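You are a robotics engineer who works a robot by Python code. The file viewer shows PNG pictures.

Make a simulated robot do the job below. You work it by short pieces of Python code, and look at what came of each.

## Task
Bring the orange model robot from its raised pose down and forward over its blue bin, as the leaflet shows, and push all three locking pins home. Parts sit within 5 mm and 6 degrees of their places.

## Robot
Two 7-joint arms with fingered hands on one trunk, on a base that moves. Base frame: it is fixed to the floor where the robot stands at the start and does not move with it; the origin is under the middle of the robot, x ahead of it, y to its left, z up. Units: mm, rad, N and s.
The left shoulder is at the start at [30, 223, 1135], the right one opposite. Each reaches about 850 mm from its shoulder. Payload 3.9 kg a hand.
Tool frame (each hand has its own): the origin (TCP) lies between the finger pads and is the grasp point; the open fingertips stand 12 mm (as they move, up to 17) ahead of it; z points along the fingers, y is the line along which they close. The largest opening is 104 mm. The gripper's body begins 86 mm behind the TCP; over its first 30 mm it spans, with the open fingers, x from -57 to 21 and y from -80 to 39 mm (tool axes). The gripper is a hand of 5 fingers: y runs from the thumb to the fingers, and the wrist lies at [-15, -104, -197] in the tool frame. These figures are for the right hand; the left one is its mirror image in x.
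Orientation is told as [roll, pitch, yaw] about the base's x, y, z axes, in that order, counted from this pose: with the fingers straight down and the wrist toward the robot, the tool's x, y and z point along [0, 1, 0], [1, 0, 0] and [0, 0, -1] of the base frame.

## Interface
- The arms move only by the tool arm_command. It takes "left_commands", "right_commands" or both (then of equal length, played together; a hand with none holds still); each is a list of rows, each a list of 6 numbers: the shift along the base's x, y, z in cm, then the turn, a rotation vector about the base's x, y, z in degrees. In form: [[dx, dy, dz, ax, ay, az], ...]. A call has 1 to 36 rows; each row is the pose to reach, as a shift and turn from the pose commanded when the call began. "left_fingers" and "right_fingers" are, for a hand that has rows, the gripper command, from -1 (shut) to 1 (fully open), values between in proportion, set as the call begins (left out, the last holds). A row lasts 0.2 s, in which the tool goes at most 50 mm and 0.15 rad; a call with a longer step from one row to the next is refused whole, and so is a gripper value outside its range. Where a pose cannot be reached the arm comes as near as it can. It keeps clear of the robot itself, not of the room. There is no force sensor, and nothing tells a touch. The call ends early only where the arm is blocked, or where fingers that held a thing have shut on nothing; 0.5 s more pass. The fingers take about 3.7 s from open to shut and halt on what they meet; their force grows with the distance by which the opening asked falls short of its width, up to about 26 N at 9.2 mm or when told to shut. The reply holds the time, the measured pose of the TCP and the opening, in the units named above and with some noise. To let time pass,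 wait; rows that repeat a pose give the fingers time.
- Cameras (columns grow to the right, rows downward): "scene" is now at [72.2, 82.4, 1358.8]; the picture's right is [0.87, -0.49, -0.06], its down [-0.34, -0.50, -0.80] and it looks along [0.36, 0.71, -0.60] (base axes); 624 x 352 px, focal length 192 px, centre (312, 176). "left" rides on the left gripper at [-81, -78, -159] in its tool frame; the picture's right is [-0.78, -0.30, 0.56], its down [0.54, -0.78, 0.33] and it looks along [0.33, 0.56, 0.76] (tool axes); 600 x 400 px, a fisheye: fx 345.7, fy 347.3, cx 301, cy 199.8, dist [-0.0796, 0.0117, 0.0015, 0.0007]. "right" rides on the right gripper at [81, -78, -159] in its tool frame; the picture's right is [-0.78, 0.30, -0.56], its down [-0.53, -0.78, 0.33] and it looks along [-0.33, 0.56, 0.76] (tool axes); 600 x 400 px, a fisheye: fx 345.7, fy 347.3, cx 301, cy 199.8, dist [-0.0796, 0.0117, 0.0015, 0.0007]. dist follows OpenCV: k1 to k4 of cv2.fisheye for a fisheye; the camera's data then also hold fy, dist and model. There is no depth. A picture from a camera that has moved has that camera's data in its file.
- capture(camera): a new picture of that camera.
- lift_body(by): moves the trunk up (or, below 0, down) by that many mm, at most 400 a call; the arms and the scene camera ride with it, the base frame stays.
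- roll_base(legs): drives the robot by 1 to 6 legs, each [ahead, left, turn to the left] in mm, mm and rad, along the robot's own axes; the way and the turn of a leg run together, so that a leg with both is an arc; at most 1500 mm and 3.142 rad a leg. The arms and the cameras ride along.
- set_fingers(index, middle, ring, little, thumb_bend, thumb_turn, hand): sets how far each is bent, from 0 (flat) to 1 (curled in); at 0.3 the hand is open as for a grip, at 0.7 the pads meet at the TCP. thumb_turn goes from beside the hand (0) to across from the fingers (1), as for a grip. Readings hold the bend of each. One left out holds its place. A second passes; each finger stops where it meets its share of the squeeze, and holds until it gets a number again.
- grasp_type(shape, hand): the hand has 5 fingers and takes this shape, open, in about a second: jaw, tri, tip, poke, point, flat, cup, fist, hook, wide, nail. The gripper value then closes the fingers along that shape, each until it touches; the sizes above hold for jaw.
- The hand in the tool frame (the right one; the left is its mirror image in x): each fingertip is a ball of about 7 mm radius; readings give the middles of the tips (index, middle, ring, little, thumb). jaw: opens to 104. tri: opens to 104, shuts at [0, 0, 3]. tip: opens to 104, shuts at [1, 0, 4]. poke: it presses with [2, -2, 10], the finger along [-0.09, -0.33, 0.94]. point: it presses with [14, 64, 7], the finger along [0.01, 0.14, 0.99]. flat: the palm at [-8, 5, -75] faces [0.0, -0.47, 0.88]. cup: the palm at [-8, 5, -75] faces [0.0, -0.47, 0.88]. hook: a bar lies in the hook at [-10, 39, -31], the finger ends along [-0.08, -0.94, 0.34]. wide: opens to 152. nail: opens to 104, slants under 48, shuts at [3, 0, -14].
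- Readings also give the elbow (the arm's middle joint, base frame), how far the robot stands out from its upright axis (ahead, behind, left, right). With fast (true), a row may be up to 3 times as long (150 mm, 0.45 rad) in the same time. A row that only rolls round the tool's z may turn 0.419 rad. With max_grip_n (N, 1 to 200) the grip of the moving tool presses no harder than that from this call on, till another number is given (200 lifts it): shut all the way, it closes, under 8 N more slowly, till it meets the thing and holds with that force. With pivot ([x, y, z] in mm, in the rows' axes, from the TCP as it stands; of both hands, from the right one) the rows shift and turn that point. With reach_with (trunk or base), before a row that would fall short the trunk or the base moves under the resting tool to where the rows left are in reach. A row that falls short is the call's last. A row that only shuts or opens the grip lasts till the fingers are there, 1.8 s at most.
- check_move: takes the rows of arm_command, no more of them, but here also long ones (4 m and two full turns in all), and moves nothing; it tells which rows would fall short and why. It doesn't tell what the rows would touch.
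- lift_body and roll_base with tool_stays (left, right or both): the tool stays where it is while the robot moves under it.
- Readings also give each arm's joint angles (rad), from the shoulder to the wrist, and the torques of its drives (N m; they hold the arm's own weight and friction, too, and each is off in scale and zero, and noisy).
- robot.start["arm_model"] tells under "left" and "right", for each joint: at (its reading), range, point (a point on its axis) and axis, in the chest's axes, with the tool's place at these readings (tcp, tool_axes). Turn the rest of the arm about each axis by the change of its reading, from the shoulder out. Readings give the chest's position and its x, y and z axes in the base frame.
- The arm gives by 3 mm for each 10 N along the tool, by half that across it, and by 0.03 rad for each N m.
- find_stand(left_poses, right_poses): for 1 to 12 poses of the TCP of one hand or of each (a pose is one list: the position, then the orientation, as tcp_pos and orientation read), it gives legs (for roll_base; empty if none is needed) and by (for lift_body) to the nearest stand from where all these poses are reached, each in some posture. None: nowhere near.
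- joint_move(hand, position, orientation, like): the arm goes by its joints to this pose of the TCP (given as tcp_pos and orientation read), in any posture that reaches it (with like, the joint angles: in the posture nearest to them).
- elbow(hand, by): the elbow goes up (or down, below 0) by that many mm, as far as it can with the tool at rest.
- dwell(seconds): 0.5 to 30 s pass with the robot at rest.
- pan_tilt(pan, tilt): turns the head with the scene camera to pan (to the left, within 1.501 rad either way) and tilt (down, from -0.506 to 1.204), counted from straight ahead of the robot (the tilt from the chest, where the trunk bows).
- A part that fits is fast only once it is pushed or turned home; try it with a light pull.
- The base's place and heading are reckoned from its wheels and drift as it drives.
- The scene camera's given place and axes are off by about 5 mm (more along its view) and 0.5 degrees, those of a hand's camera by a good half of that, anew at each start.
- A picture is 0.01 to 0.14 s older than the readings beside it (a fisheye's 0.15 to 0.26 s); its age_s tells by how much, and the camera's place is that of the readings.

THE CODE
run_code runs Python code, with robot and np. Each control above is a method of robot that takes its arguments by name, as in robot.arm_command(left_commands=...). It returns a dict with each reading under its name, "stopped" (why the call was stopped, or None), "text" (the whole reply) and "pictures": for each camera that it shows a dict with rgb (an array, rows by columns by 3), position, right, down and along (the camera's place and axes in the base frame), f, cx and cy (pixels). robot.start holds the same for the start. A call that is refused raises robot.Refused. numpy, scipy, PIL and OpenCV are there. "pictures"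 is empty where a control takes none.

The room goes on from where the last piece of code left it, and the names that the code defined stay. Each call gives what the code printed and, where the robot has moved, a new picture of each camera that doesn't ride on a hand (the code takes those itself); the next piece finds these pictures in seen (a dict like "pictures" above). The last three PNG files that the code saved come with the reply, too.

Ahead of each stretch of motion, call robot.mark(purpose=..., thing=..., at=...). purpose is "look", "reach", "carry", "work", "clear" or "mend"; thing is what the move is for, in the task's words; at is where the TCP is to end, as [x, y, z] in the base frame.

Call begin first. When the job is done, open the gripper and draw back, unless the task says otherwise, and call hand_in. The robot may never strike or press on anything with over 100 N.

Request:
begin()

```text
The code runs in /workdir/runs/start0.
time: 0.0
left_tcp_pos: [374.2, 424.1, 1075.5]
left_orientation: [-0.002, -0.002, -0.001]
left_width: 103.5
left_shape: jaw
left_bend: [0.3, 0.3, 0.3, 0.3, 0.3, 0.97]
left_fingertips: [[-6.6, 57.5, 3.0], [11.0, 58.9, 3.5], [27.9, 60.1, 0.2], [42.6, 57.7, -18.5], [-0.3, -59.4, 2.0]]
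left_joint angles: [0.496, 1.255, 0.328, 2.096, 1.346, -1.805, 0.412]
left_joint torques: [9.76, 9.12, 4.61, -0.81, -0.51, 0.6, 0.12]
left_elbow: [87.8, 536.2, 1054.9]
right_tcp_pos: [430.8, 67.6, 1072.0]
right_orientation: [-0.001, 0.003, 0.0]
right_width: 103.8
right_shape: jaw
right_bend: [0.3, 0.3, 0.3, 0.3, 0.3, 0.97]
right_fingertips: [[6.0, 58.5, 3.0], [-11.1, 59.1, 3.9], [-28.1, 58.9, -0.4], [-43.2, 56.9, -19.4], [-0.4, -58.9, 1.8]]
right_joint angles: [2.075, 0.154, -1.574, 1.794, -1.782, 1.581, -1.501]
right_joint torques: [19.65, 2.43, 9.78, -3.04, -0.76, -0.09, 0.0]
right_elbow: [325.2, -252.7, 1271.1]
trunk travel left (down, up): [-252.0, 139.0]
robot x, y, heading: [1.9, -2.6, -0.003]
stands out: [507.0, 393.0, 612.0, 302.0]
chest position: [-8.6, 1.9, 1136.1]
chest axes: [[0.9974, -0.0002, -0.0716], [0.0, 1.0, -0.0022], [0.0716, 0.0022, 0.9974]]
head pan, tilt: [1.058, 0.606]
at 0 s; pictures: scene
```

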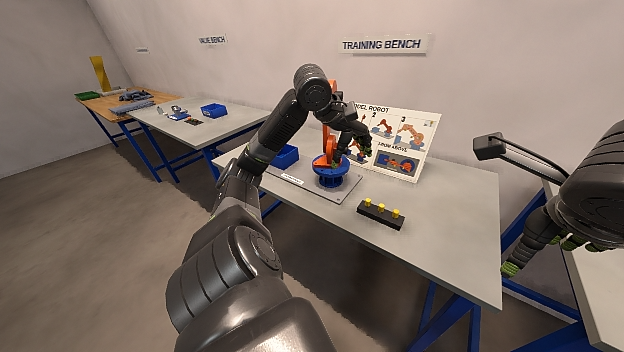

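```python
from PIL import Image
import json
print(robot.start.keys())
print(robot.start['arm_model'])
def save(p,name,s=1,box=None):
    im=Image.fromarray(p['rgb'])
    if box: im=im.crop(box)
    im=im.resize((int(im.width*s),int(im.height*s)),Image.LANCZOS); im.save(name)
p=robot.start['pictures']['scene']
print({k:v for k,v in p.items() if k!='rgb'})
save(p,'a.png',5,(250,50,470,250))
for c in ['left','right']:
    r=robot.capture(camera=c)
    q=r['pictures'][c]
    print({k:v for k,v in q.items() if k!='rgb'})
    save(q,c+'.png',2)
```

```text
dict_keys(['stopped', 'text', 'time', 'left_tcp_pos', 'left_orientation', 'left_width', 'left_shape', 'left_bend', 'left_fingertips', 'left_joint angles', 'left_joint torques', 'left_elbow', 'right_tcp_pos', 'right_orientation', 'right_width', 'right_shape', 'right_bend', 'right_fingertips', 'right_joint angles', 'right_joint torques', 'right_elbow', 'trunk travel left (down, up)', 'robot x, y, heading', 'stands out', 'chest position', 'chest axes', 'head pan, tilt', 'pictures', 'arm_model'])
{'left': {'at': [0.4955, 1.25402, 0.3283, 2.09666, 1.34513, -1.80432, 0.41155], 'range': [[-1.15192, 2.96706], [-0.40143, 2.56563], [-2.56563, 2.56563], [0.03491, 2.51327], [-2.86234, 2.86234], [-2.00713, 2.00713], [-3.00197, 3.00197]], 'point': [[39.2, 151.0, 0.9], [39.2, 220.5, 1.1], [53.7, 314.0, -25.6], [101.4, 534.0, -73.6], [161.1, 513.6, 2.5], [267.9, 433.0, 158.6], [304.1, 433.1, 117.2]], 'axis': [[0.0002, -1.0, -0.0022], [0.8794, -0.0009, 0.4761], [-0.1481, -0.9509, 0.2718], [0.7119, -0.2933, -0.6381], [-0.5193, 0.3918, -0.7595], [-0.3015, -0.9156, -0.2661], [-0.6577, -0.0024, 0.7533]], 'slides': [False, False, False, False, False, False, False], 'tcp': [386.3, 418.6, -30.6], 'tool_axes': [[0.0001, 1.0, 0.0033], [0.9974, -0.0004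, 0.0719], [0.0719, 0.0033, -0.9974]]}, 'right': {'at': [2.07607, 0.15289, -1.57464, 1.79437, -1.78216, 1.58057, -1.50046], 'range': [[-1.15192, 2.96706], [-0.40143, 2.56563], [-2.56563, 2.56563], [0.03491, 2.51327], [-2.86234, 2.86234], [-2.00713, 2.00713], [-3.00197, 3.00197]], 'point': [[39.2, -156.1, 0.2], [39.2, -225.6, 0.1], [124.2, -240.6, 47.1], [325.2, -256.0, 158.3], [336.8, -158.1, 164.5], [324.5, 47.1, 157.3], [360.6, 47.2, 115.8]], 'axis': [[0.0002, -1.0, -0.0022], [0.4846, 0.002, -0.8748], [0.8646, -0.1532, 0.4786], [-0.484, 0.0018, 0.875], [-0.0601, 0.9976, -0.0353], [-0.752, -0.0685, -0.6556], [0.657, 0.003, -0.7539]], 'slides': [False, False, False, False, False, False, False], 'tcp': [442.6, 62.8, -32.0], 'tool_axes': [[-0.0006, 1.0, 0.0035], [0.9975, 0.0003, 0.071], [0.071, 0.0035, -0.9975]]}}
{'position': array([  72.2,   82.4, 1358.8]), 'right': array([ 0.8688, -0.4913, -0.0613]), 'down': array([-0.338 , -0.4981, -0.7985]), 'along': array([ 0.3618,  0.7145, -0.5988]), 'f': 192.3, 'cx': 312.0, 'cy': 176.0, 'age_s': 0.044}
{'position': array([ 296.1,  342.8, 1235.6]), 'right': array([-0.2979, -0.7754, -0.5568]), 'down': array([-0.7768,  0.5359, -0.3308]), 'along': array([ 0.5548,  0.3339, -0.762 ]), 'f': 345.7, 'cx': 301.0, 'cy': 199.8, 'fy': 347.3, 'dist': array([-0.0796,  0.0117,  0.0015,  0.0007]), 'model': 'fisheye', 'age_s': 0.223}
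{'position': array([ 352.8,  149.2, 1233.2]), 'right': array([ 0.2971, -0.776 ,  0.5563]), 'down': array([-0.7779, -0.5347, -0.3304]), 'along': array([ 0.5537, -0.3346, -0.7625]), 'f': 345.7, 'cx': 301.0, 'cy': 199.8, 'fy': 347.3, 'dist': array([-0.0796,  0.0117,  0.0015,  0.0007]), 'model': 'fisheye', 'age_s': 0.213}
at 0 s; pictures: a.png, left.png, right.png
```

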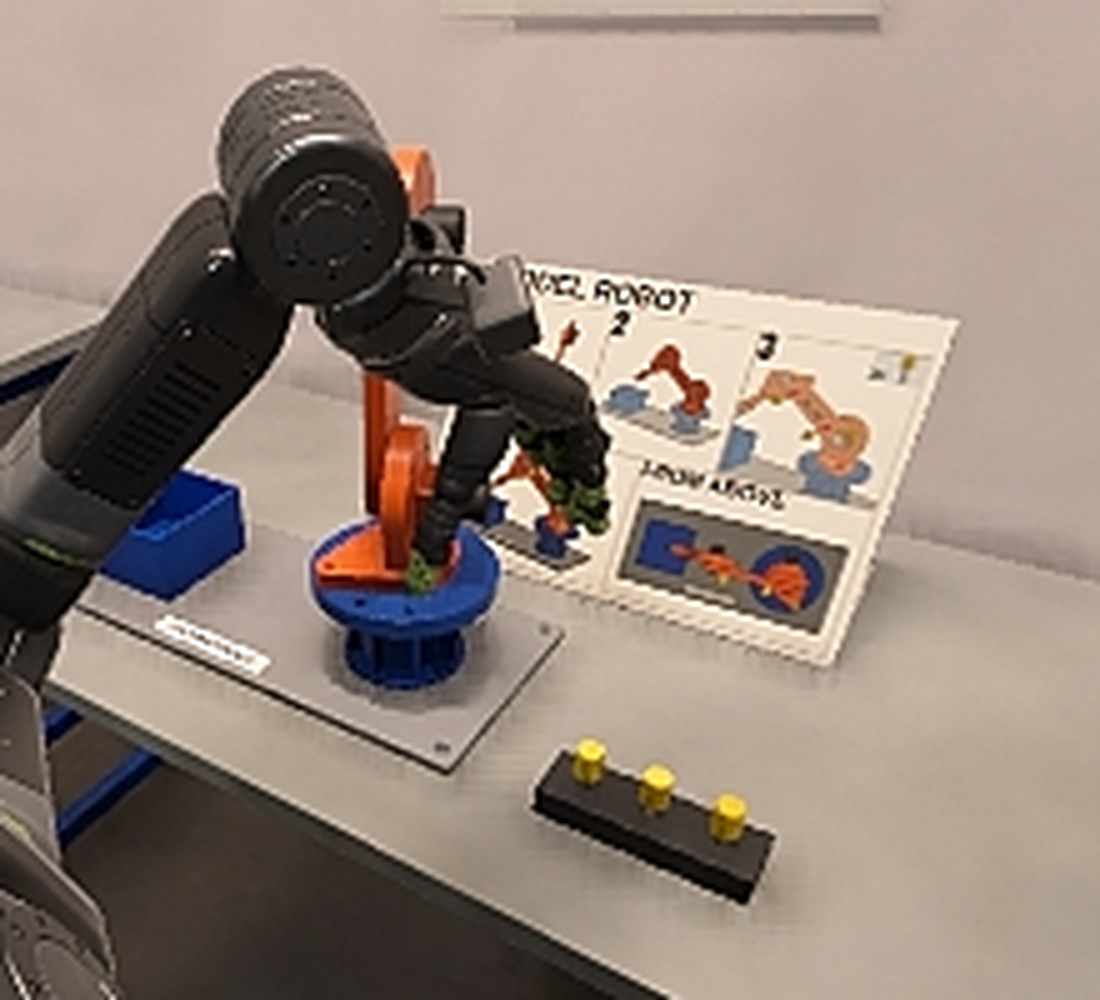

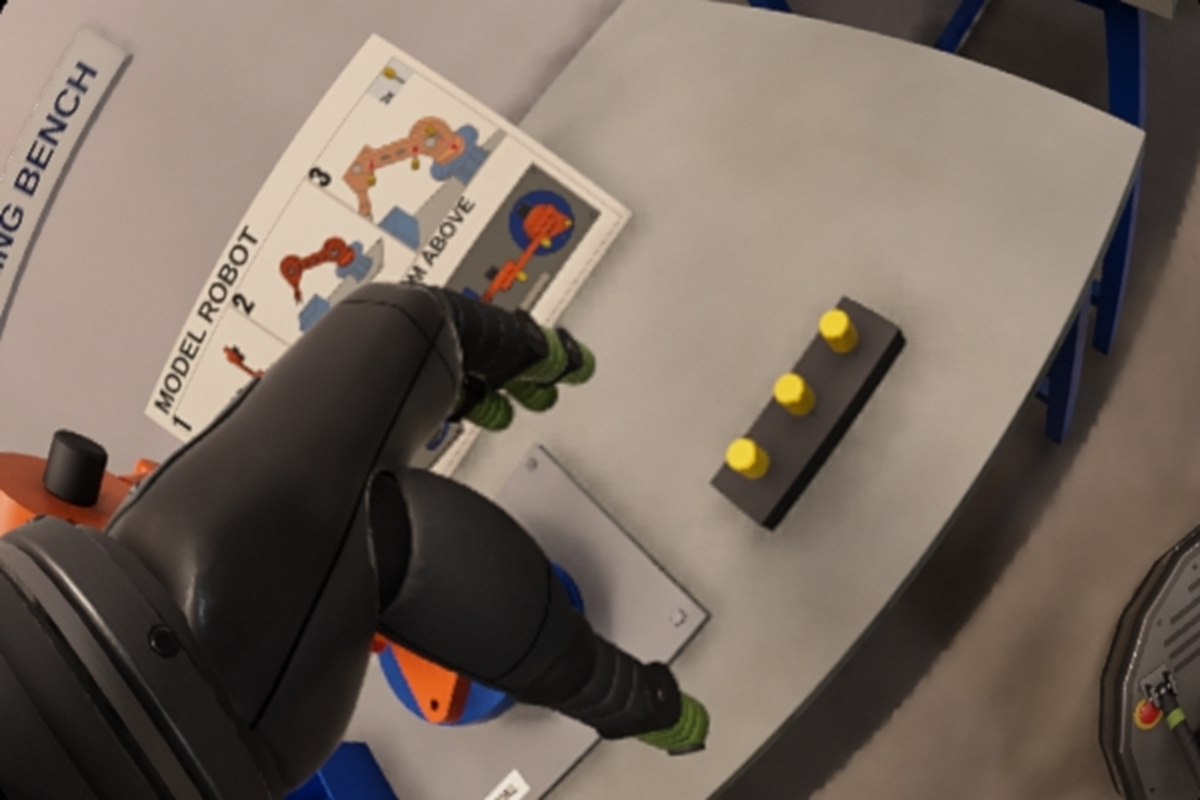

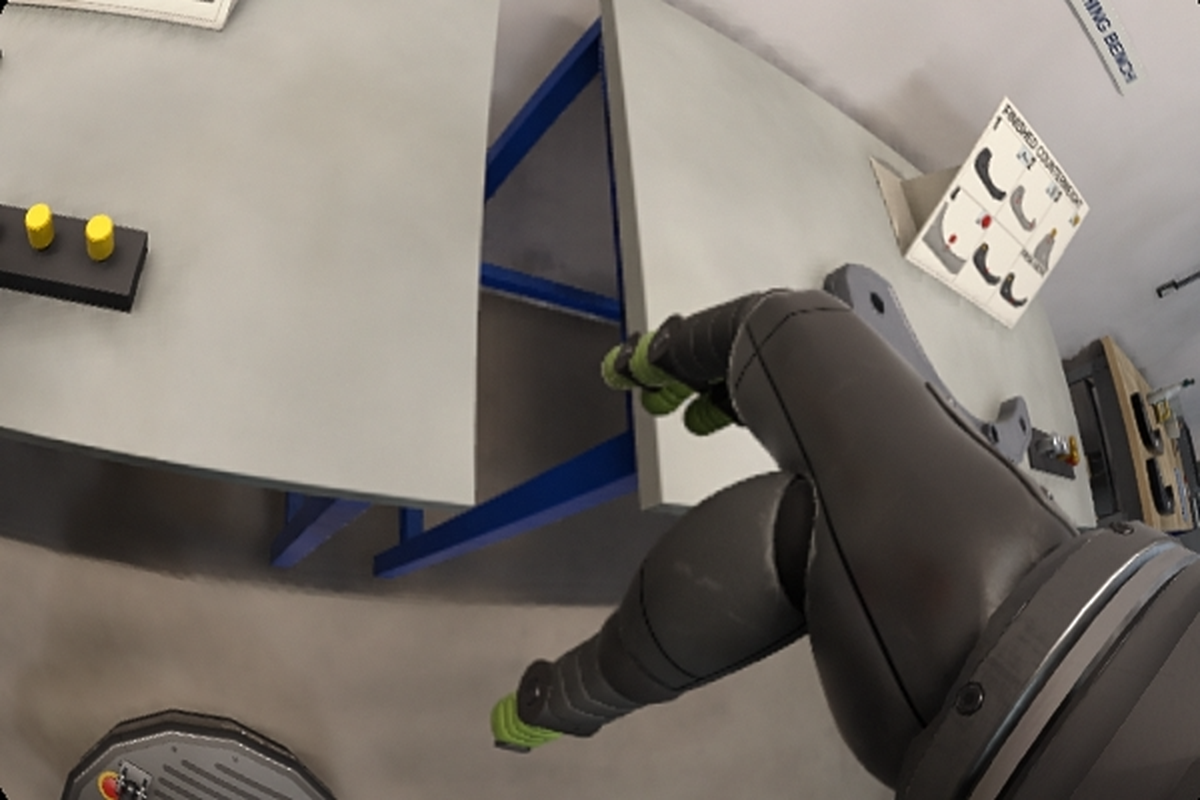

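```python
import cv2
from scipy.spatial.transform import Rotation as Rot
np.set_printoptions(precision=3,suppress=True,linewidth=150)
def Rc(p): return np.array([p['right'],p['down'],p['along']],float)
def ray(p,uv):
    u,v=uv
    if 'dist' in p:
        x=(u-p['cx'])/p['f']; y=(v-p['cy'])/p['fy']
        td=np.hypot(x,y); k=p['dist']; t=td
        for i in range(20):
            f=t*(1+k[0]*t**2+k[1]*t**4+k[2]*t**6+k[3]*t**8)-td
            df=1+3*k[0]*t**2+5*k[1]*t**4+7*k[2]*t**6+9*k[3]*t**8
            t-=f/df
        d=np.array([np.sin(t)*x/max(td,1e-9),np.sin(t)*y/max(td,1e-9),np.cos(t)])
    else:
        d=np.array([(u-p['cx'])/p['f'],(v-p['cy'])/p['f'],1.])
    d=Rc(p).T@d
    return d/np.linalg.norm(d)
def proj(p,X):
    X=np.asarray(X,float)
    c=(X-np.array(p['position']))@Rc(p).T
    if 'dist' in p:
        r=np.hypot(c[...,0],c[...,1]); t=np.arctan2(r,c[...,2]); k=p['dist']
        td=t*(1+k[0]*t**2+k[1]*t**4+k[2]*t**6+k[3]*t**8)
        return np.stack([p['cx']+p['f']*td*c[...,0]/np.maximum(r,1e-9),p['cy']+p['fy']*td*c[...,1]/np.maximum(r,1e-9)],-1)
    return np.stack([p['cx']+p['f']*c[...,0]/c[...,2],p['cy']+p['f']*c[...,1]/c[...,2]],-1)
def tri(obs):
    A=np.zeros((3,3));b=np.zeros(3)
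    for p,uv in obs:
        d=ray(p,uv);M=np.eye(3)-np.outer(d,d);A+=M;b+=M@np.array(p['position'])
    X=np.linalg.solve(A,b)
    return X,[np.round(proj(p,X)-uv,1) for p,uv in obs]
def onz(p,uv,z):
    d=ray(p,uv);o=np.array(p['position']);return o+d*(z-o[2])/d[2]
def onplane(p,uv,P,n):
    d=ray(p,uv);o=np.array(p['position']);return o+d*((np.array(P)-o)@n)/(d@n)
def cap(c,n=1):
    ps=[robot.capture(camera=c)['pictures'][c] for i in range(n)]
    p=dict(ps[-1])
    if n>1:
        p['rgb']=np.clip(np.mean([q['rgb'].astype(float) for q in ps],0)+.5,0,255).astype(np.uint8)
        for k in ['position','right','down','along']: p[k]=np.mean([q[k] for q in ps],0)
    return p
def view(p,target,fov,name=None,size=900,up=(0,0,1),h=None):
    # virtual pinhole view
    o=np.array(p['position']);a=np.array(target,float)-o;a/=np.linalg.norm(a)
    r=np.cross(a,up);r/=np.linalg.norm(r);d=np.cross(a,r)
    h=h or size
    f=size/2/np.tan(np.radians(fov/2))
    U,V=np.meshgrid(np.arange(size),np.arange(h))
    X=o+100*(a+((U-size/2)/f)[...,None]*r+((V-h/2)/f)[...,None]*d)
    uv=proj(p,X).astype(np.float32)
    im=cv2.remap(p['rgb'],uv[...,0],uv[...,1],cv2.INTER_LANCZOS4)
    q=dict(rgb=im,position=o,right=r,down=d,along=a,f=f,cx=size/2,cy=h/2)
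    if name: Image.fromarray(im).save(name)
    return q
S0=cap('scene',6);L0=cap('left',6);R0=cap('right',6)
print(tri([(S0,(250+730/5,50+805/5)),(L0,(834/2,322/2)),(R0,(100/2,224/2))]))
print(tri([(S0,(250+657/5,50+775/5)),(L0,(790/2,387/2)),(R0,(38/2,214/2))]))
print(tri([(S0,(250+590/5,50+750/5)),(L0,(742/2,453/2))]))
print('corner',tri([(S0,(502,310)),(L0,(1143/2,130/2)),(R0,(474/2,503/2))]))
print('plate',tri([(S0,(250+447/5,50+768/5)),(L0,(709/2,614/2))]),tri([(S0,(250+565/5,50+631/5)),(L0,(540/2,445/2))]))
v=view(L0,L0['position']+ray(L0,(215,110)),48,'a.png',1100)
```

```text
(array([516.047, 343.298, 859.056]), [array([1.7, 0.4]), array([-0.8,  1.7]), array([-2.1, -0. ])])
(array([495.031, 388.707, 859.309]), [array([1.5, 0.6]), array([-0.8,  1.8]), array([-1.9, -0.6])])
(array([471.234, 433.241, 863.675]), [array([ 0.9, -0.2]), array([-0.1,  2.7])])
corner (array([526.541,  25.473, 803.9  ]), [array([2.6, 0.1]), array([-0.4,  0.8]), array([-2.1,  1.4])])
plate (array([405.337, 513.339, 812.598]), [array([0.9, 0.1]), array([-0.8,  2.5])]) (array([595.038, 593.869, 818.113]), [array([ 0.7, -0.1]), array([-0. ,  1.9])])
at 0 s; pictures: a.png
```

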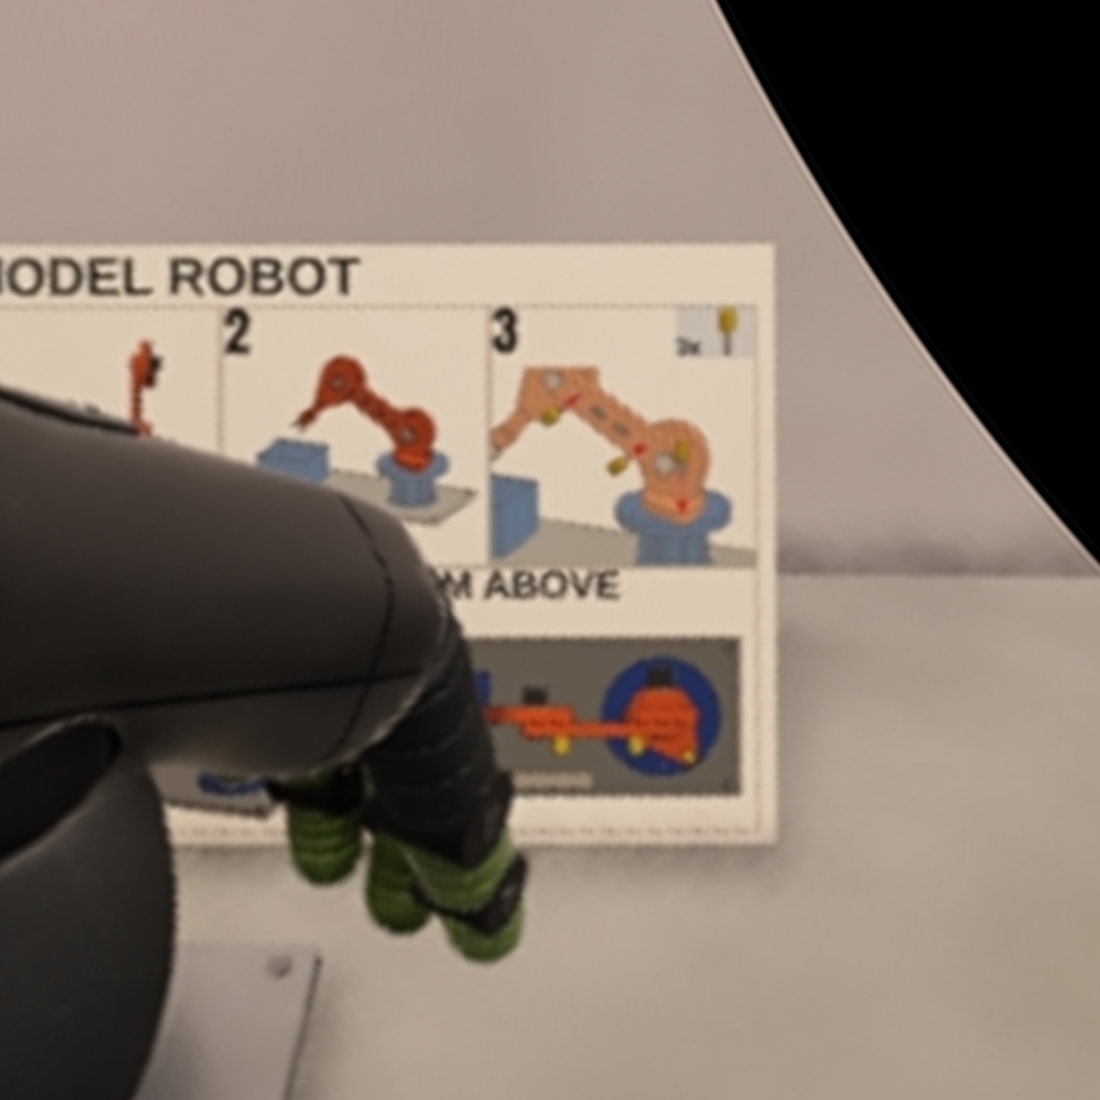

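```python
for uv in [(502,310),(380,250),(300,212),(213,161),(499,173)]: print(uv,onz(S0,uv,803))
for uv in [(1143,130),(1000,450),(708,797),(625,3)]: print(uv,onz(L0,np.array(uv)/2,803))
print('hole',tri([(S0,(250+329/5,50+570/5)),(L0,(437/2,704/2))]))
print('motor',tri([(S0,(250+455/5,50+225/5)),(L0,(80/2,442/2))]))
print('disc',onz(S0,(250+405/5,50+567/5),885))
def top(p,z,x0,x1,y0,y1,s=1.0,name=None):
    X,Y=np.meshgrid(np.arange(x1,x0,-1/s),np.arange(y1,y0,-1/s),indexing='ij')
    uv=proj(p,np.stack([X,Y,np.full_like(X,z)],-1)).astype(np.float32)
    im=cv2.remap(p['rgb'],uv[...,0],uv[...,1],cv2.INTER_CUBIC)
    if name: Image.fromarray(im).save(name)
    return im
top(S0,808,0,1000,0,1300,0.9,'a.png')
save(S0,'b.png',2.4)
save(L0,'c.png',4,(0,180,360,400))
```

```text
(502, 310) [522.35  28.45 803.  ]
(380, 250) [395.077 291.535 803.   ]
(300, 212) [254.596 569.104 803.   ]
(213, 161) [   7.137 1190.007  803.   ]
(499, 173) [1114.983  292.786  803.   ]
(1143, 130) [527.706  22.816 803.   ]
(1000, 450) [403.187 289.847 803.   ]
(708, 797) [287.085 564.    803.   ]
(625, 3) [1108.979  302.778  803.   ]
hole (array([404.505, 690.646, 902.106]), [array([0.3, 0.2]), array([-0.9,  0.9])])
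motor (array([ 520.085,  676.767, 1169.751]), [array([ 0.9, -0.5]), array([0.3, 3. ])])
disc [475.042 681.444 885.   ]
at 0 s; pictures: a.png, b.png, c.png
```

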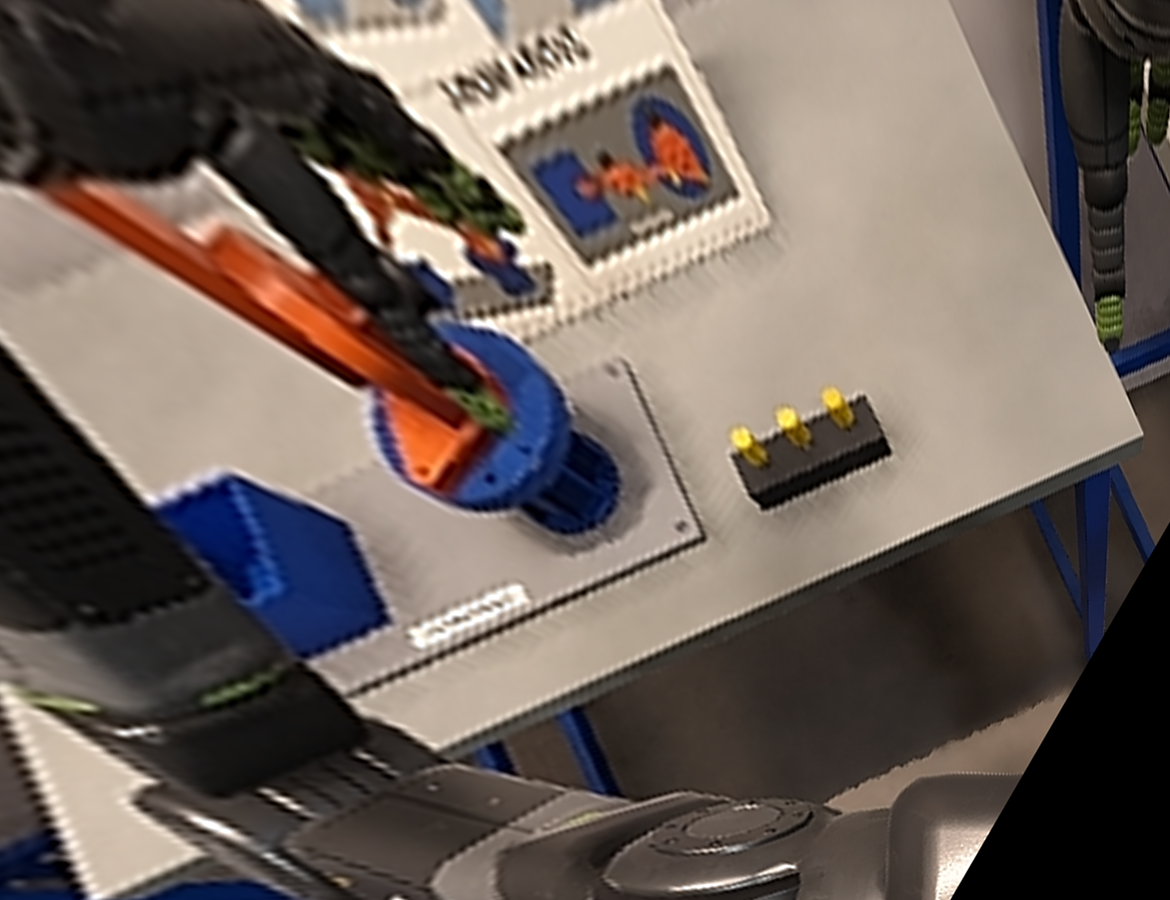

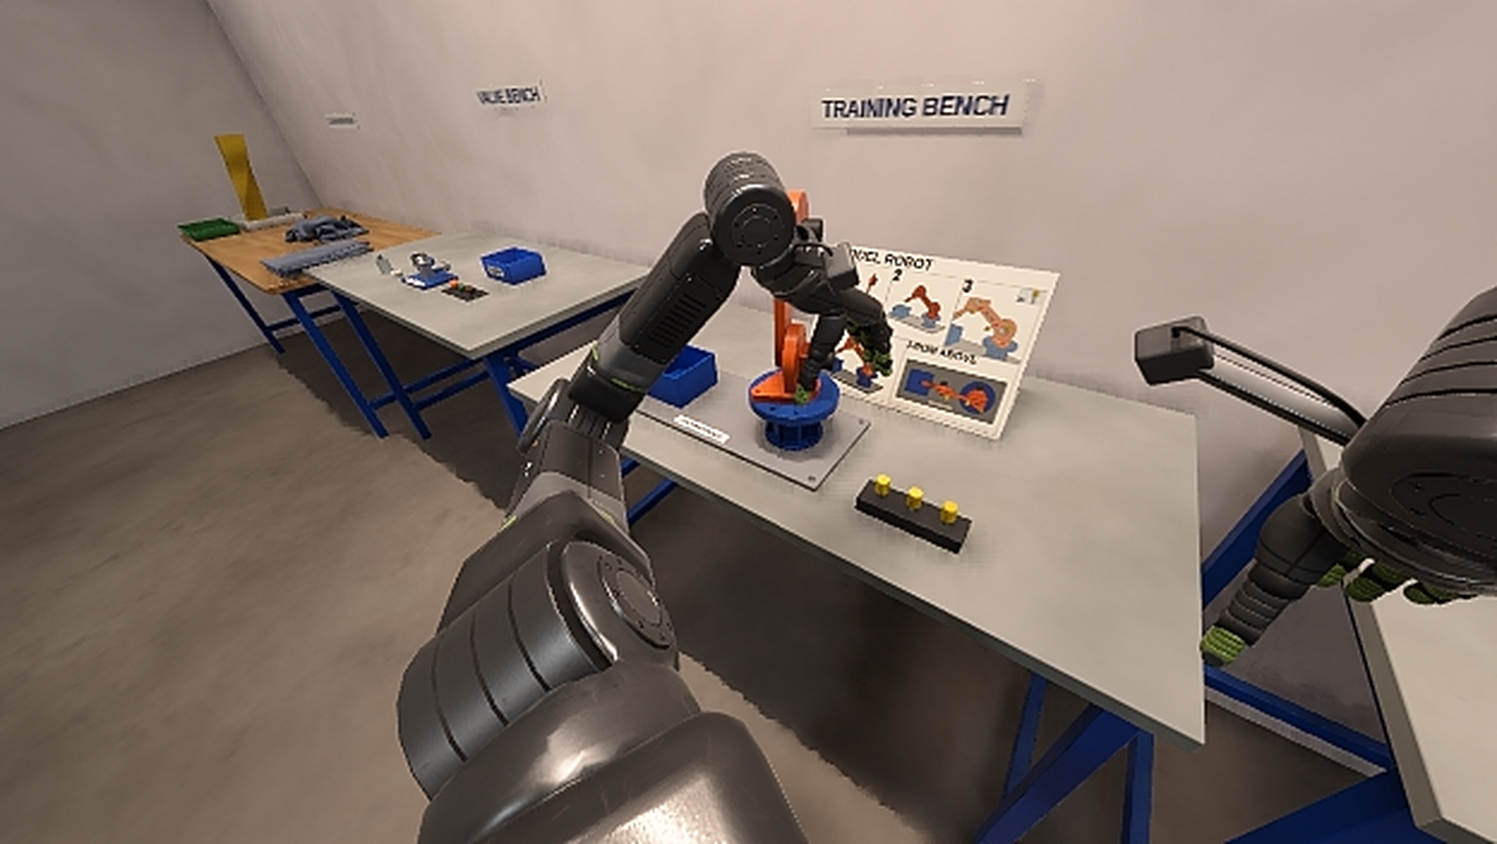

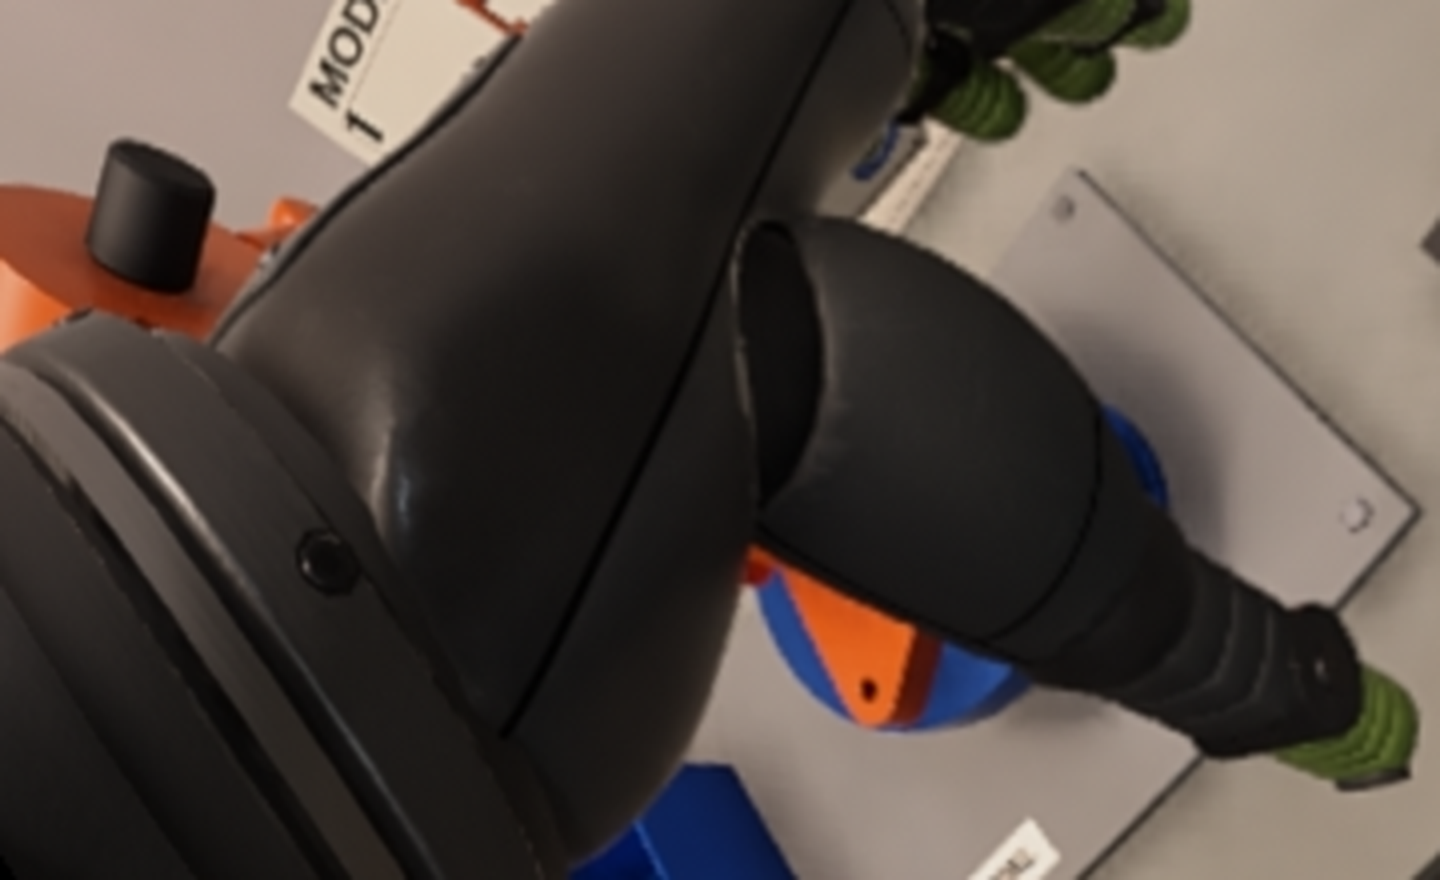

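```python
R0m=np.array([[0,1,0],[1,0,0],[0,0,-1.]]).T
def ori2R(o): return Rot.from_euler('xyz',o).as_matrix()@R0m
def R2ori(R): return Rot.from_matrix(R@R0m.T).as_euler('xyz')
def Rz(d): return Rot.from_euler('z',d,degrees=True).as_matrix()
def Ry(d): return Rot.from_euler('y',d,degrees=True).as_matrix()
def Rx(d): return Rot.from_euler('x',d,degrees=True).as_matrix()
r=robot.capture(camera='scene'); print(r.keys()); print(r['text'])
AM=robot.start['arm_model']
def fk(h,q,pts=False):
    m=AM[h];R=np.eye(3);t=np.zeros(3);P=[];A=[]
    for i in range(7):
        a=np.array(m['axis'][i]);a=a/np.linalg.norm(a);p=np.array(m['point'][i])
        P.append(R@p+t);A.append(R@a)
        Ri=Rot.from_rotvec(a*(q[i]-m['at'][i])).as_matrix()
        t=R@(p-Ri@p)+t;R=R@Ri
    X=R@np.array(m['tcp'])+t;T=R@np.array(m['tool_axes']).T
    return (X,T,np.array(P),np.array(A)) if pts else (X,T)
for h in AM:
    X,T,P,A=fk(h,np.zeros(7),True);print(h,X,'\n',T,'\n',P,'\n',A)
HB=24.3;OB=np.array([468,668,0.])
def W(p): return OB+np.asarray(p,float)@Rz(HB).T
def B(p): return (np.asarray(p,float)-OB)@Rz(HB)
def Vm(t): return np.array([[np.sin(t)/t,-(1-np.cos(t))/t],[(1-np.cos(t))/t,np.sin(t)/t]])
st=W([-620,20,0]);th=np.radians(HB)
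leg=np.linalg.solve(Vm(th),st[:2]);print(st,leg)
for s in np.linspace(.01,1,6):
    o=np.r_[Vm(th*s)@leg*s,0]
    print(B(o+Rz(HB*s)@[450,400,1075]),B(o+Rz(HB*s)@[450,480,1075]))
for uv in [(170,712),(260,735),(330,795)]: print(onz(R0,np.array(uv)/2,200))
```

```text
dict_keys(['stopped', 'text', 'taken', 'pictures'])
taken
left [   4.426  207.445 -849.338] 
 [[-0.     0.799 -0.601]
 [ 1.     0.002  0.002]
 [ 0.002 -0.601 -0.799]] 
 [[  39.2    151.       0.9  ]
 [  39.221  220.5      1.088]
 [  39.246  220.771  -97.225]
 [  59.349  221.225 -326.517]
 [  39.36   221.511 -423.325]
 [  39.468  221.927 -628.921]
 [  39.557  222.044 -683.915]] 
 [[ 0.    -1.    -0.002]
 [ 1.     0.     0.001]
 [-0.001 -0.002  1.   ]
 [ 0.    -1.    -0.002]
 [-0.001 -0.002  1.   ]
 [ 0.    -1.    -0.002]
 [-0.001 -0.002  1.   ]]
right [   4.507 -208.57  -850.38 ] 
 [[-0.     0.799 -0.601]
 [ 1.     0.001  0.002]
 [ 0.002 -0.601 -0.799]] 
 [[  39.2   -156.1      0.2  ]
 [  39.267 -225.6      0.034]
 [  39.28  -225.329  -98.246]
 [  59.39  -224.805 -327.591]
 [  39.504 -224.582 -424.348]
 [  39.614 -224.04  -630.041]
 [  39.712 -223.971 -685.045]] 
 [[ 0.    -1.    -0.002]
 [-1.    -0.    -0.001]
 [ 0.001  0.002 -1.   ]
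 [ 0.    -1.    -0.002]
 [ 0.001  0.002 -1.   ]
 [ 0.    -1.    -0.002]
 [ 0.001  0.002 -1.   ]]
[-105.3    431.089    0.   ] [-12.301 446.938]
[-125.739 -230.285 1075.   ] [ -93.127 -157.234 1075.   ]
[-112.634  -99.659 1075.   ] [ -86.264  -24.13  1075.   ]
[-110.531   31.606 1075.   ] [ -90.59   109.081 1075.   ]
[-119.446  162.585 1075.   ] [-106.073  241.459 1075.   ]
[-139.316  292.354 1075.   ] [-132.606  372.072 1075.   ]
[-170.  420. 1075.] [-170.  500. 1075.]
[228.302 147.07  200.   ]
[268.442  10.861 200.   ]
[ 227.852 -120.512  200.   ]
at 0 s; pictures: none, as the robot has not moved
```

```python
from scipy.spatial.transform import Slerp
last=robot.start
CMD={h:[np.array(last[h+'_tcp_pos']),ori2R(last[h+'_orientation'])] for h in ['left','right']}
def pose(h,r=None):
    r=r or last
    return np.array(r[h+'_tcp_pos']),ori2R(r[h+'_orientation'])
def sync(r,hs=('left','right')):
    global last
    last=r
    for h in hs: CMD[h]=list(pose(h,r))
def show(r=None):
    r=r or last
    print('t',r['time'],'stopped',r['stopped'],'base',r['robot x, y, heading'],'chest',r['chest position'])
    for h in ['left','right']:
        X,R=pose(h,r)
        print(h,'B',np.round(B(X),1),'rpyB',np.round(np.degrees(R2ori(Rz(-HB)@R)),1),'w',r[h+'_width'],'q',np.round(r[h+'_joint angles'],2),'elbB',np.round(B(r[h+'_elbow'])))
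def path(h,wps,v=35,w=0.12,n=None,ease=True):
    # wps: list of (pos,R) in base frame -> poses
    P=[CMD[h][0]]+[np.array(a,float) for a,b in wps];Rs=[CMD[h][1]]
    for a,b in wps: Rs.append(Rs[-1] if b is None else b)
    T=[0]
    for i in range(len(wps)):
        T.append(T[-1]+max(np.linalg.norm(P[i+1]-P[i])/v,Rot.from_matrix(Rs[i+1]@Rs[i].T).magnitude()/w,1e-3))
    n=n or max(1,int(np.ceil(T[-1])))
    s=np.arange(1,n+1)/n
    if ease and n>3: s=s-0.2*np.sin(2*np.pi*s)/(2*np.pi)
    ts=np.clip(s*T[-1],0,T[-1]);sl=Slerp(T,Rot.from_matrix(Rs));P=np.array(P)
    return [(np.array([np.interp(t,T,P[:,k]) for k in range(3)]),sl(t).as_matrix()) for t in ts]
def rows(h,ps):
    X0,R0_=CMD[h]
    return [[float(a) for a in np.r_[(X-X0)/10,Rot.from_matrix(R@R0_.T).as_rotvec(degrees=True)]] for X,R in ps]
def run(left=None,right=None,quiet=False,**kw):
    global last
    a={}
    if left: a['left_commands']=rows('left',left)
    if right: a['right_commands']=rows('right',right)
    r=robot.arm_command(**a,**kw);last=r
    for h,ps in (('left',left),('right',right)):
        if ps: CMD[h]=[ps[-1][0].copy(),ps[-1][1].copy()]
    if r['stopped']: print('STOPPED',r['text'][:600]); sync(r,[h for h,ps in (('left',left),('right',right)) if ps])
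    if not quiet: show(r)
    return r
ps=path('right',[([390,-290,1075],Rz(40)@R0m)])
print(robot.check_move(right_commands=rows('right',ps))['text'])
robot.mark(purpose='reach',thing='locking pins',at=[390,-290,1075])
r=run(right=ps)
l1=np.array([-105,215.]);l2=np.linalg.solve(Vm(th),st[:2]-l1)
robot.mark(purpose='reach',thing='orange model robot',at=[float(a) for a in st+Rz(HB)@[374,424,1075]])
r=robot.roll_base(legs=[[*l1,0],[*l2,th]]);sync(r);show()
robot.mark(purpose='look',thing='orange model robot',at=last['left_tcp_pos'])
r=robot.pan_tilt(pan=0,tilt=0.5);sync(r)
S1=cap('scene',6);L1=cap('left',6);R1=cap('right',6)
save(S1,'a.png',4,(170,60,470,310));save(L1,'b.png',2);save(R1,'c.png',2)
```

```text
right hand would fall short: row 11 (row 11: joint 7 at its end (1 is at the shoulder); short by 16.0 mm and 0.035 rad; another posture of the arm reaches the last pose; with reach_with the robot looks for a place from which the rows are in reach)
right fingertips at the last pose, as now bent (base frame): [[430.0, -249.0, 1073.0], [442.0, -262.0, 1072.0], [453.0, -275.0, 1076.0], [461.0, -288.0, 1095.0], [345.0, -329.0, 1074.0]]
t 2.8 stopped None base [1.9, -2.6, -0.003] chest [-9.4, 0.4, 1138.8]
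left B [-186.7 -185.6 1076.8] rpyB [ -0.1  -0.1 -24.4] w 103.5 q [ 0.49  1.25  0.34  2.09  1.34 -1.81  0.4 ] elbB [-404.   38. 1055.]
right B [-459.9 -830.4 1076.8] rpyB [ 0.  -0.1 13.9] w 103.8 q [ 1.69  1.37 -1.13  2.12 -1.38  1.34 -3.01] elbB [-819. -955. 1148.]
t 6.5 stopped None base [-104.7, 436.8, 0.435] chest [-111.7, 432.2, 1137.3]
left B [-246.3  449.1 1075.8] rpyB [-0.2  0.1  0.4] w 103.5 q [ 0.49  1.25  0.34  2.09  1.34 -1.81  0.4 ] elbB [-534.  559. 1054.]
right B [-225.2 -250.5 1076.9] rpyB [ 0.   0.  38.6] w 103.8 q [ 1.7   1.37 -1.13  2.12 -1.38  1.34 -3.  ] elbB [-499. -516. 1148.]
at 8 s; pictures: scene, a.png, b.png, c.png
```

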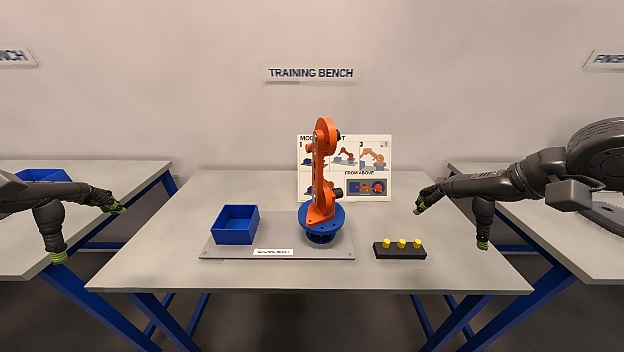

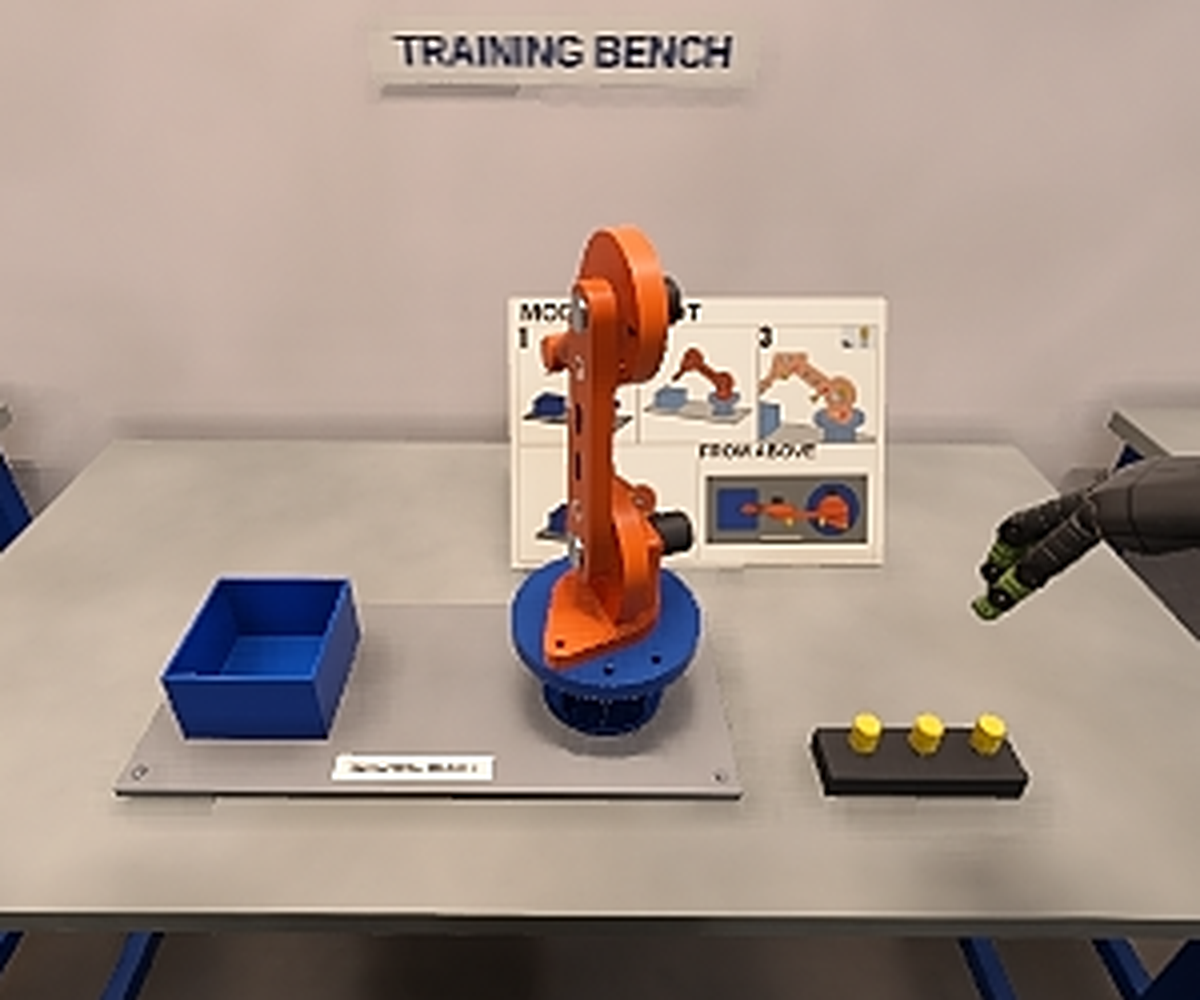

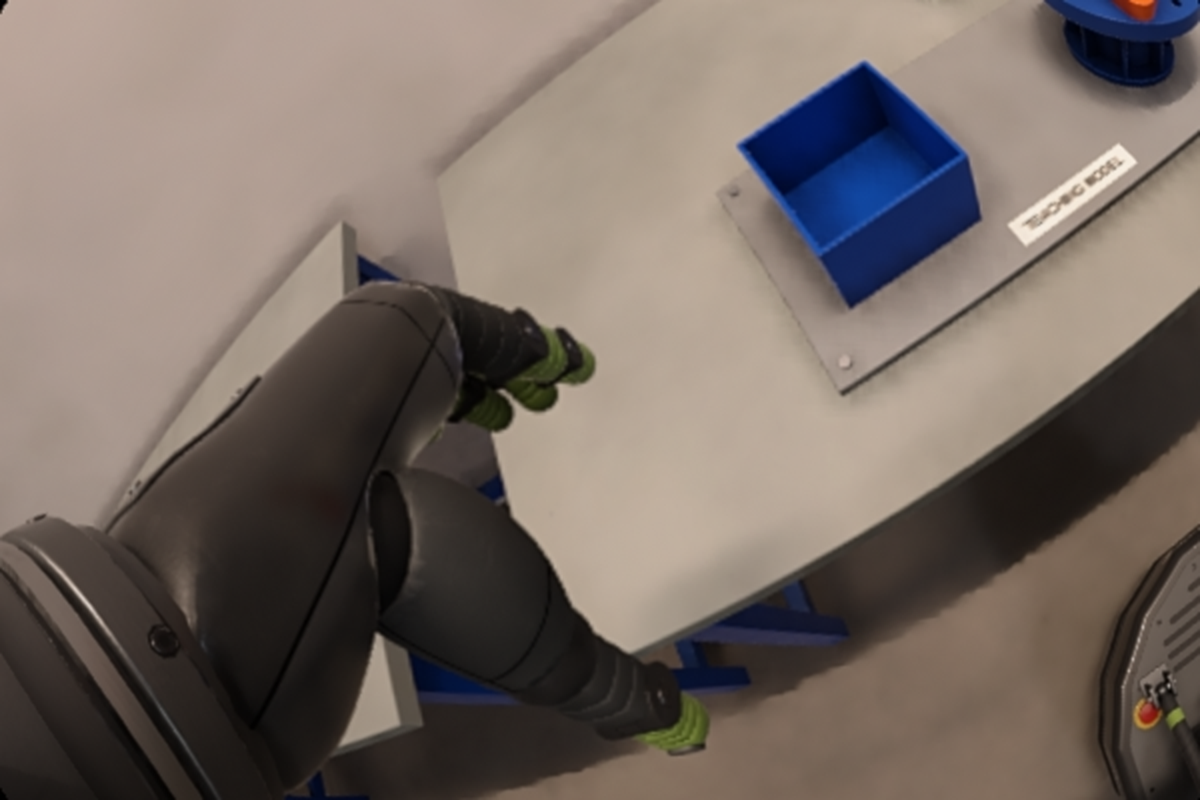

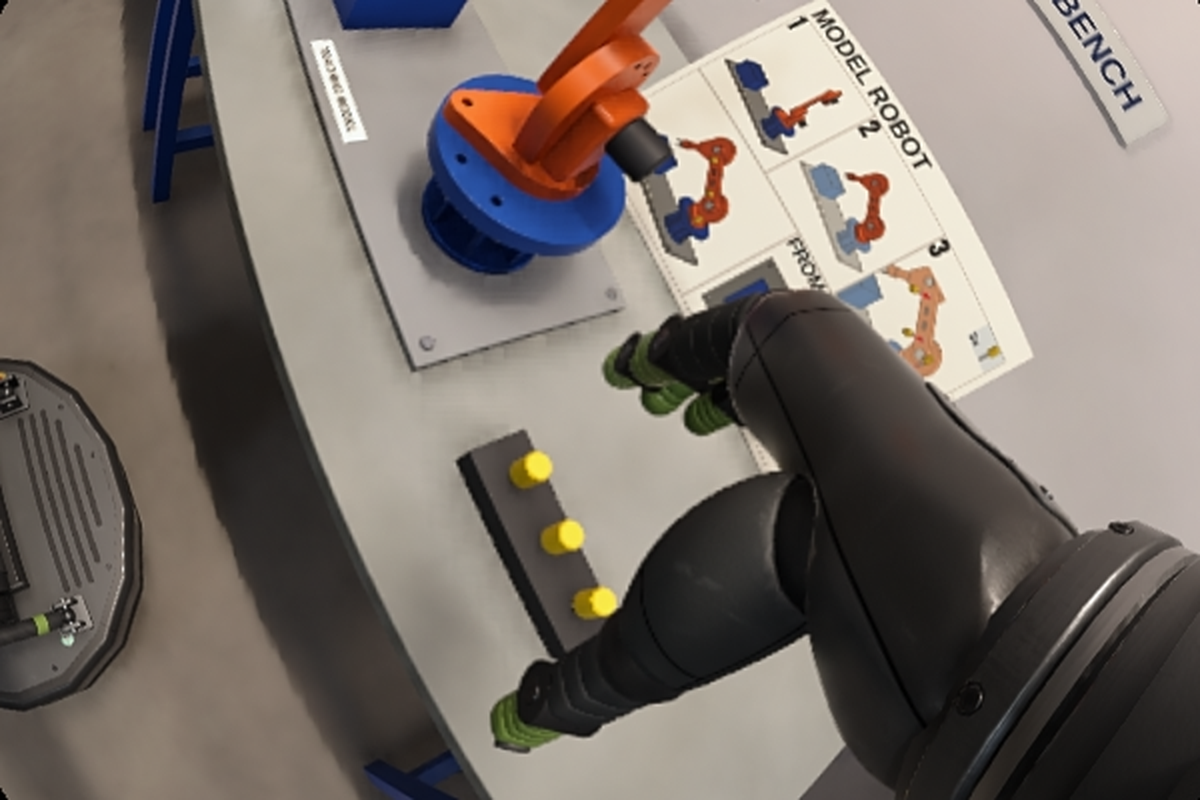

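```python
R1=cap('right',16)
def leaflet(p,corners,name,w=1400,h=1000):
    # corners TL,TR,BR,BL px ; homography in ray space
    d=np.array([ray(p,c) for c in corners])
    lam=np.linalg.solve(np.array([d[1],d[3],-d[2]]).T,d[0])
    P0=d[0];P1=d[1]*lam[0];P3=d[3]*lam[1]
    U,V=np.meshgrid(np.linspace(0,1,w),np.linspace(0,1,h))
    X=p['position']+100*(P0+U[...,None]*(P1-P0)+V[...,None]*(P3-P0))
    uv=proj(p,X).astype(np.float32)
    im=cv2.remap(p['rgb'],uv[...,0],uv[...,1],cv2.INTER_LANCZOS4);Image.fromarray(im).save(name);return im
leaflet(R1,[(825/2,-5/2),(1033/2,356/2),(795/2,520/2),(605/2,110/2)],'a.png')
v=view(R1,W([0,0,920]),42,'b.png',1000)
save(S1,'c.png',8,(280,110,370,250))
```

```text
at 8 s; pictures: a.png, b.png, c.png
```

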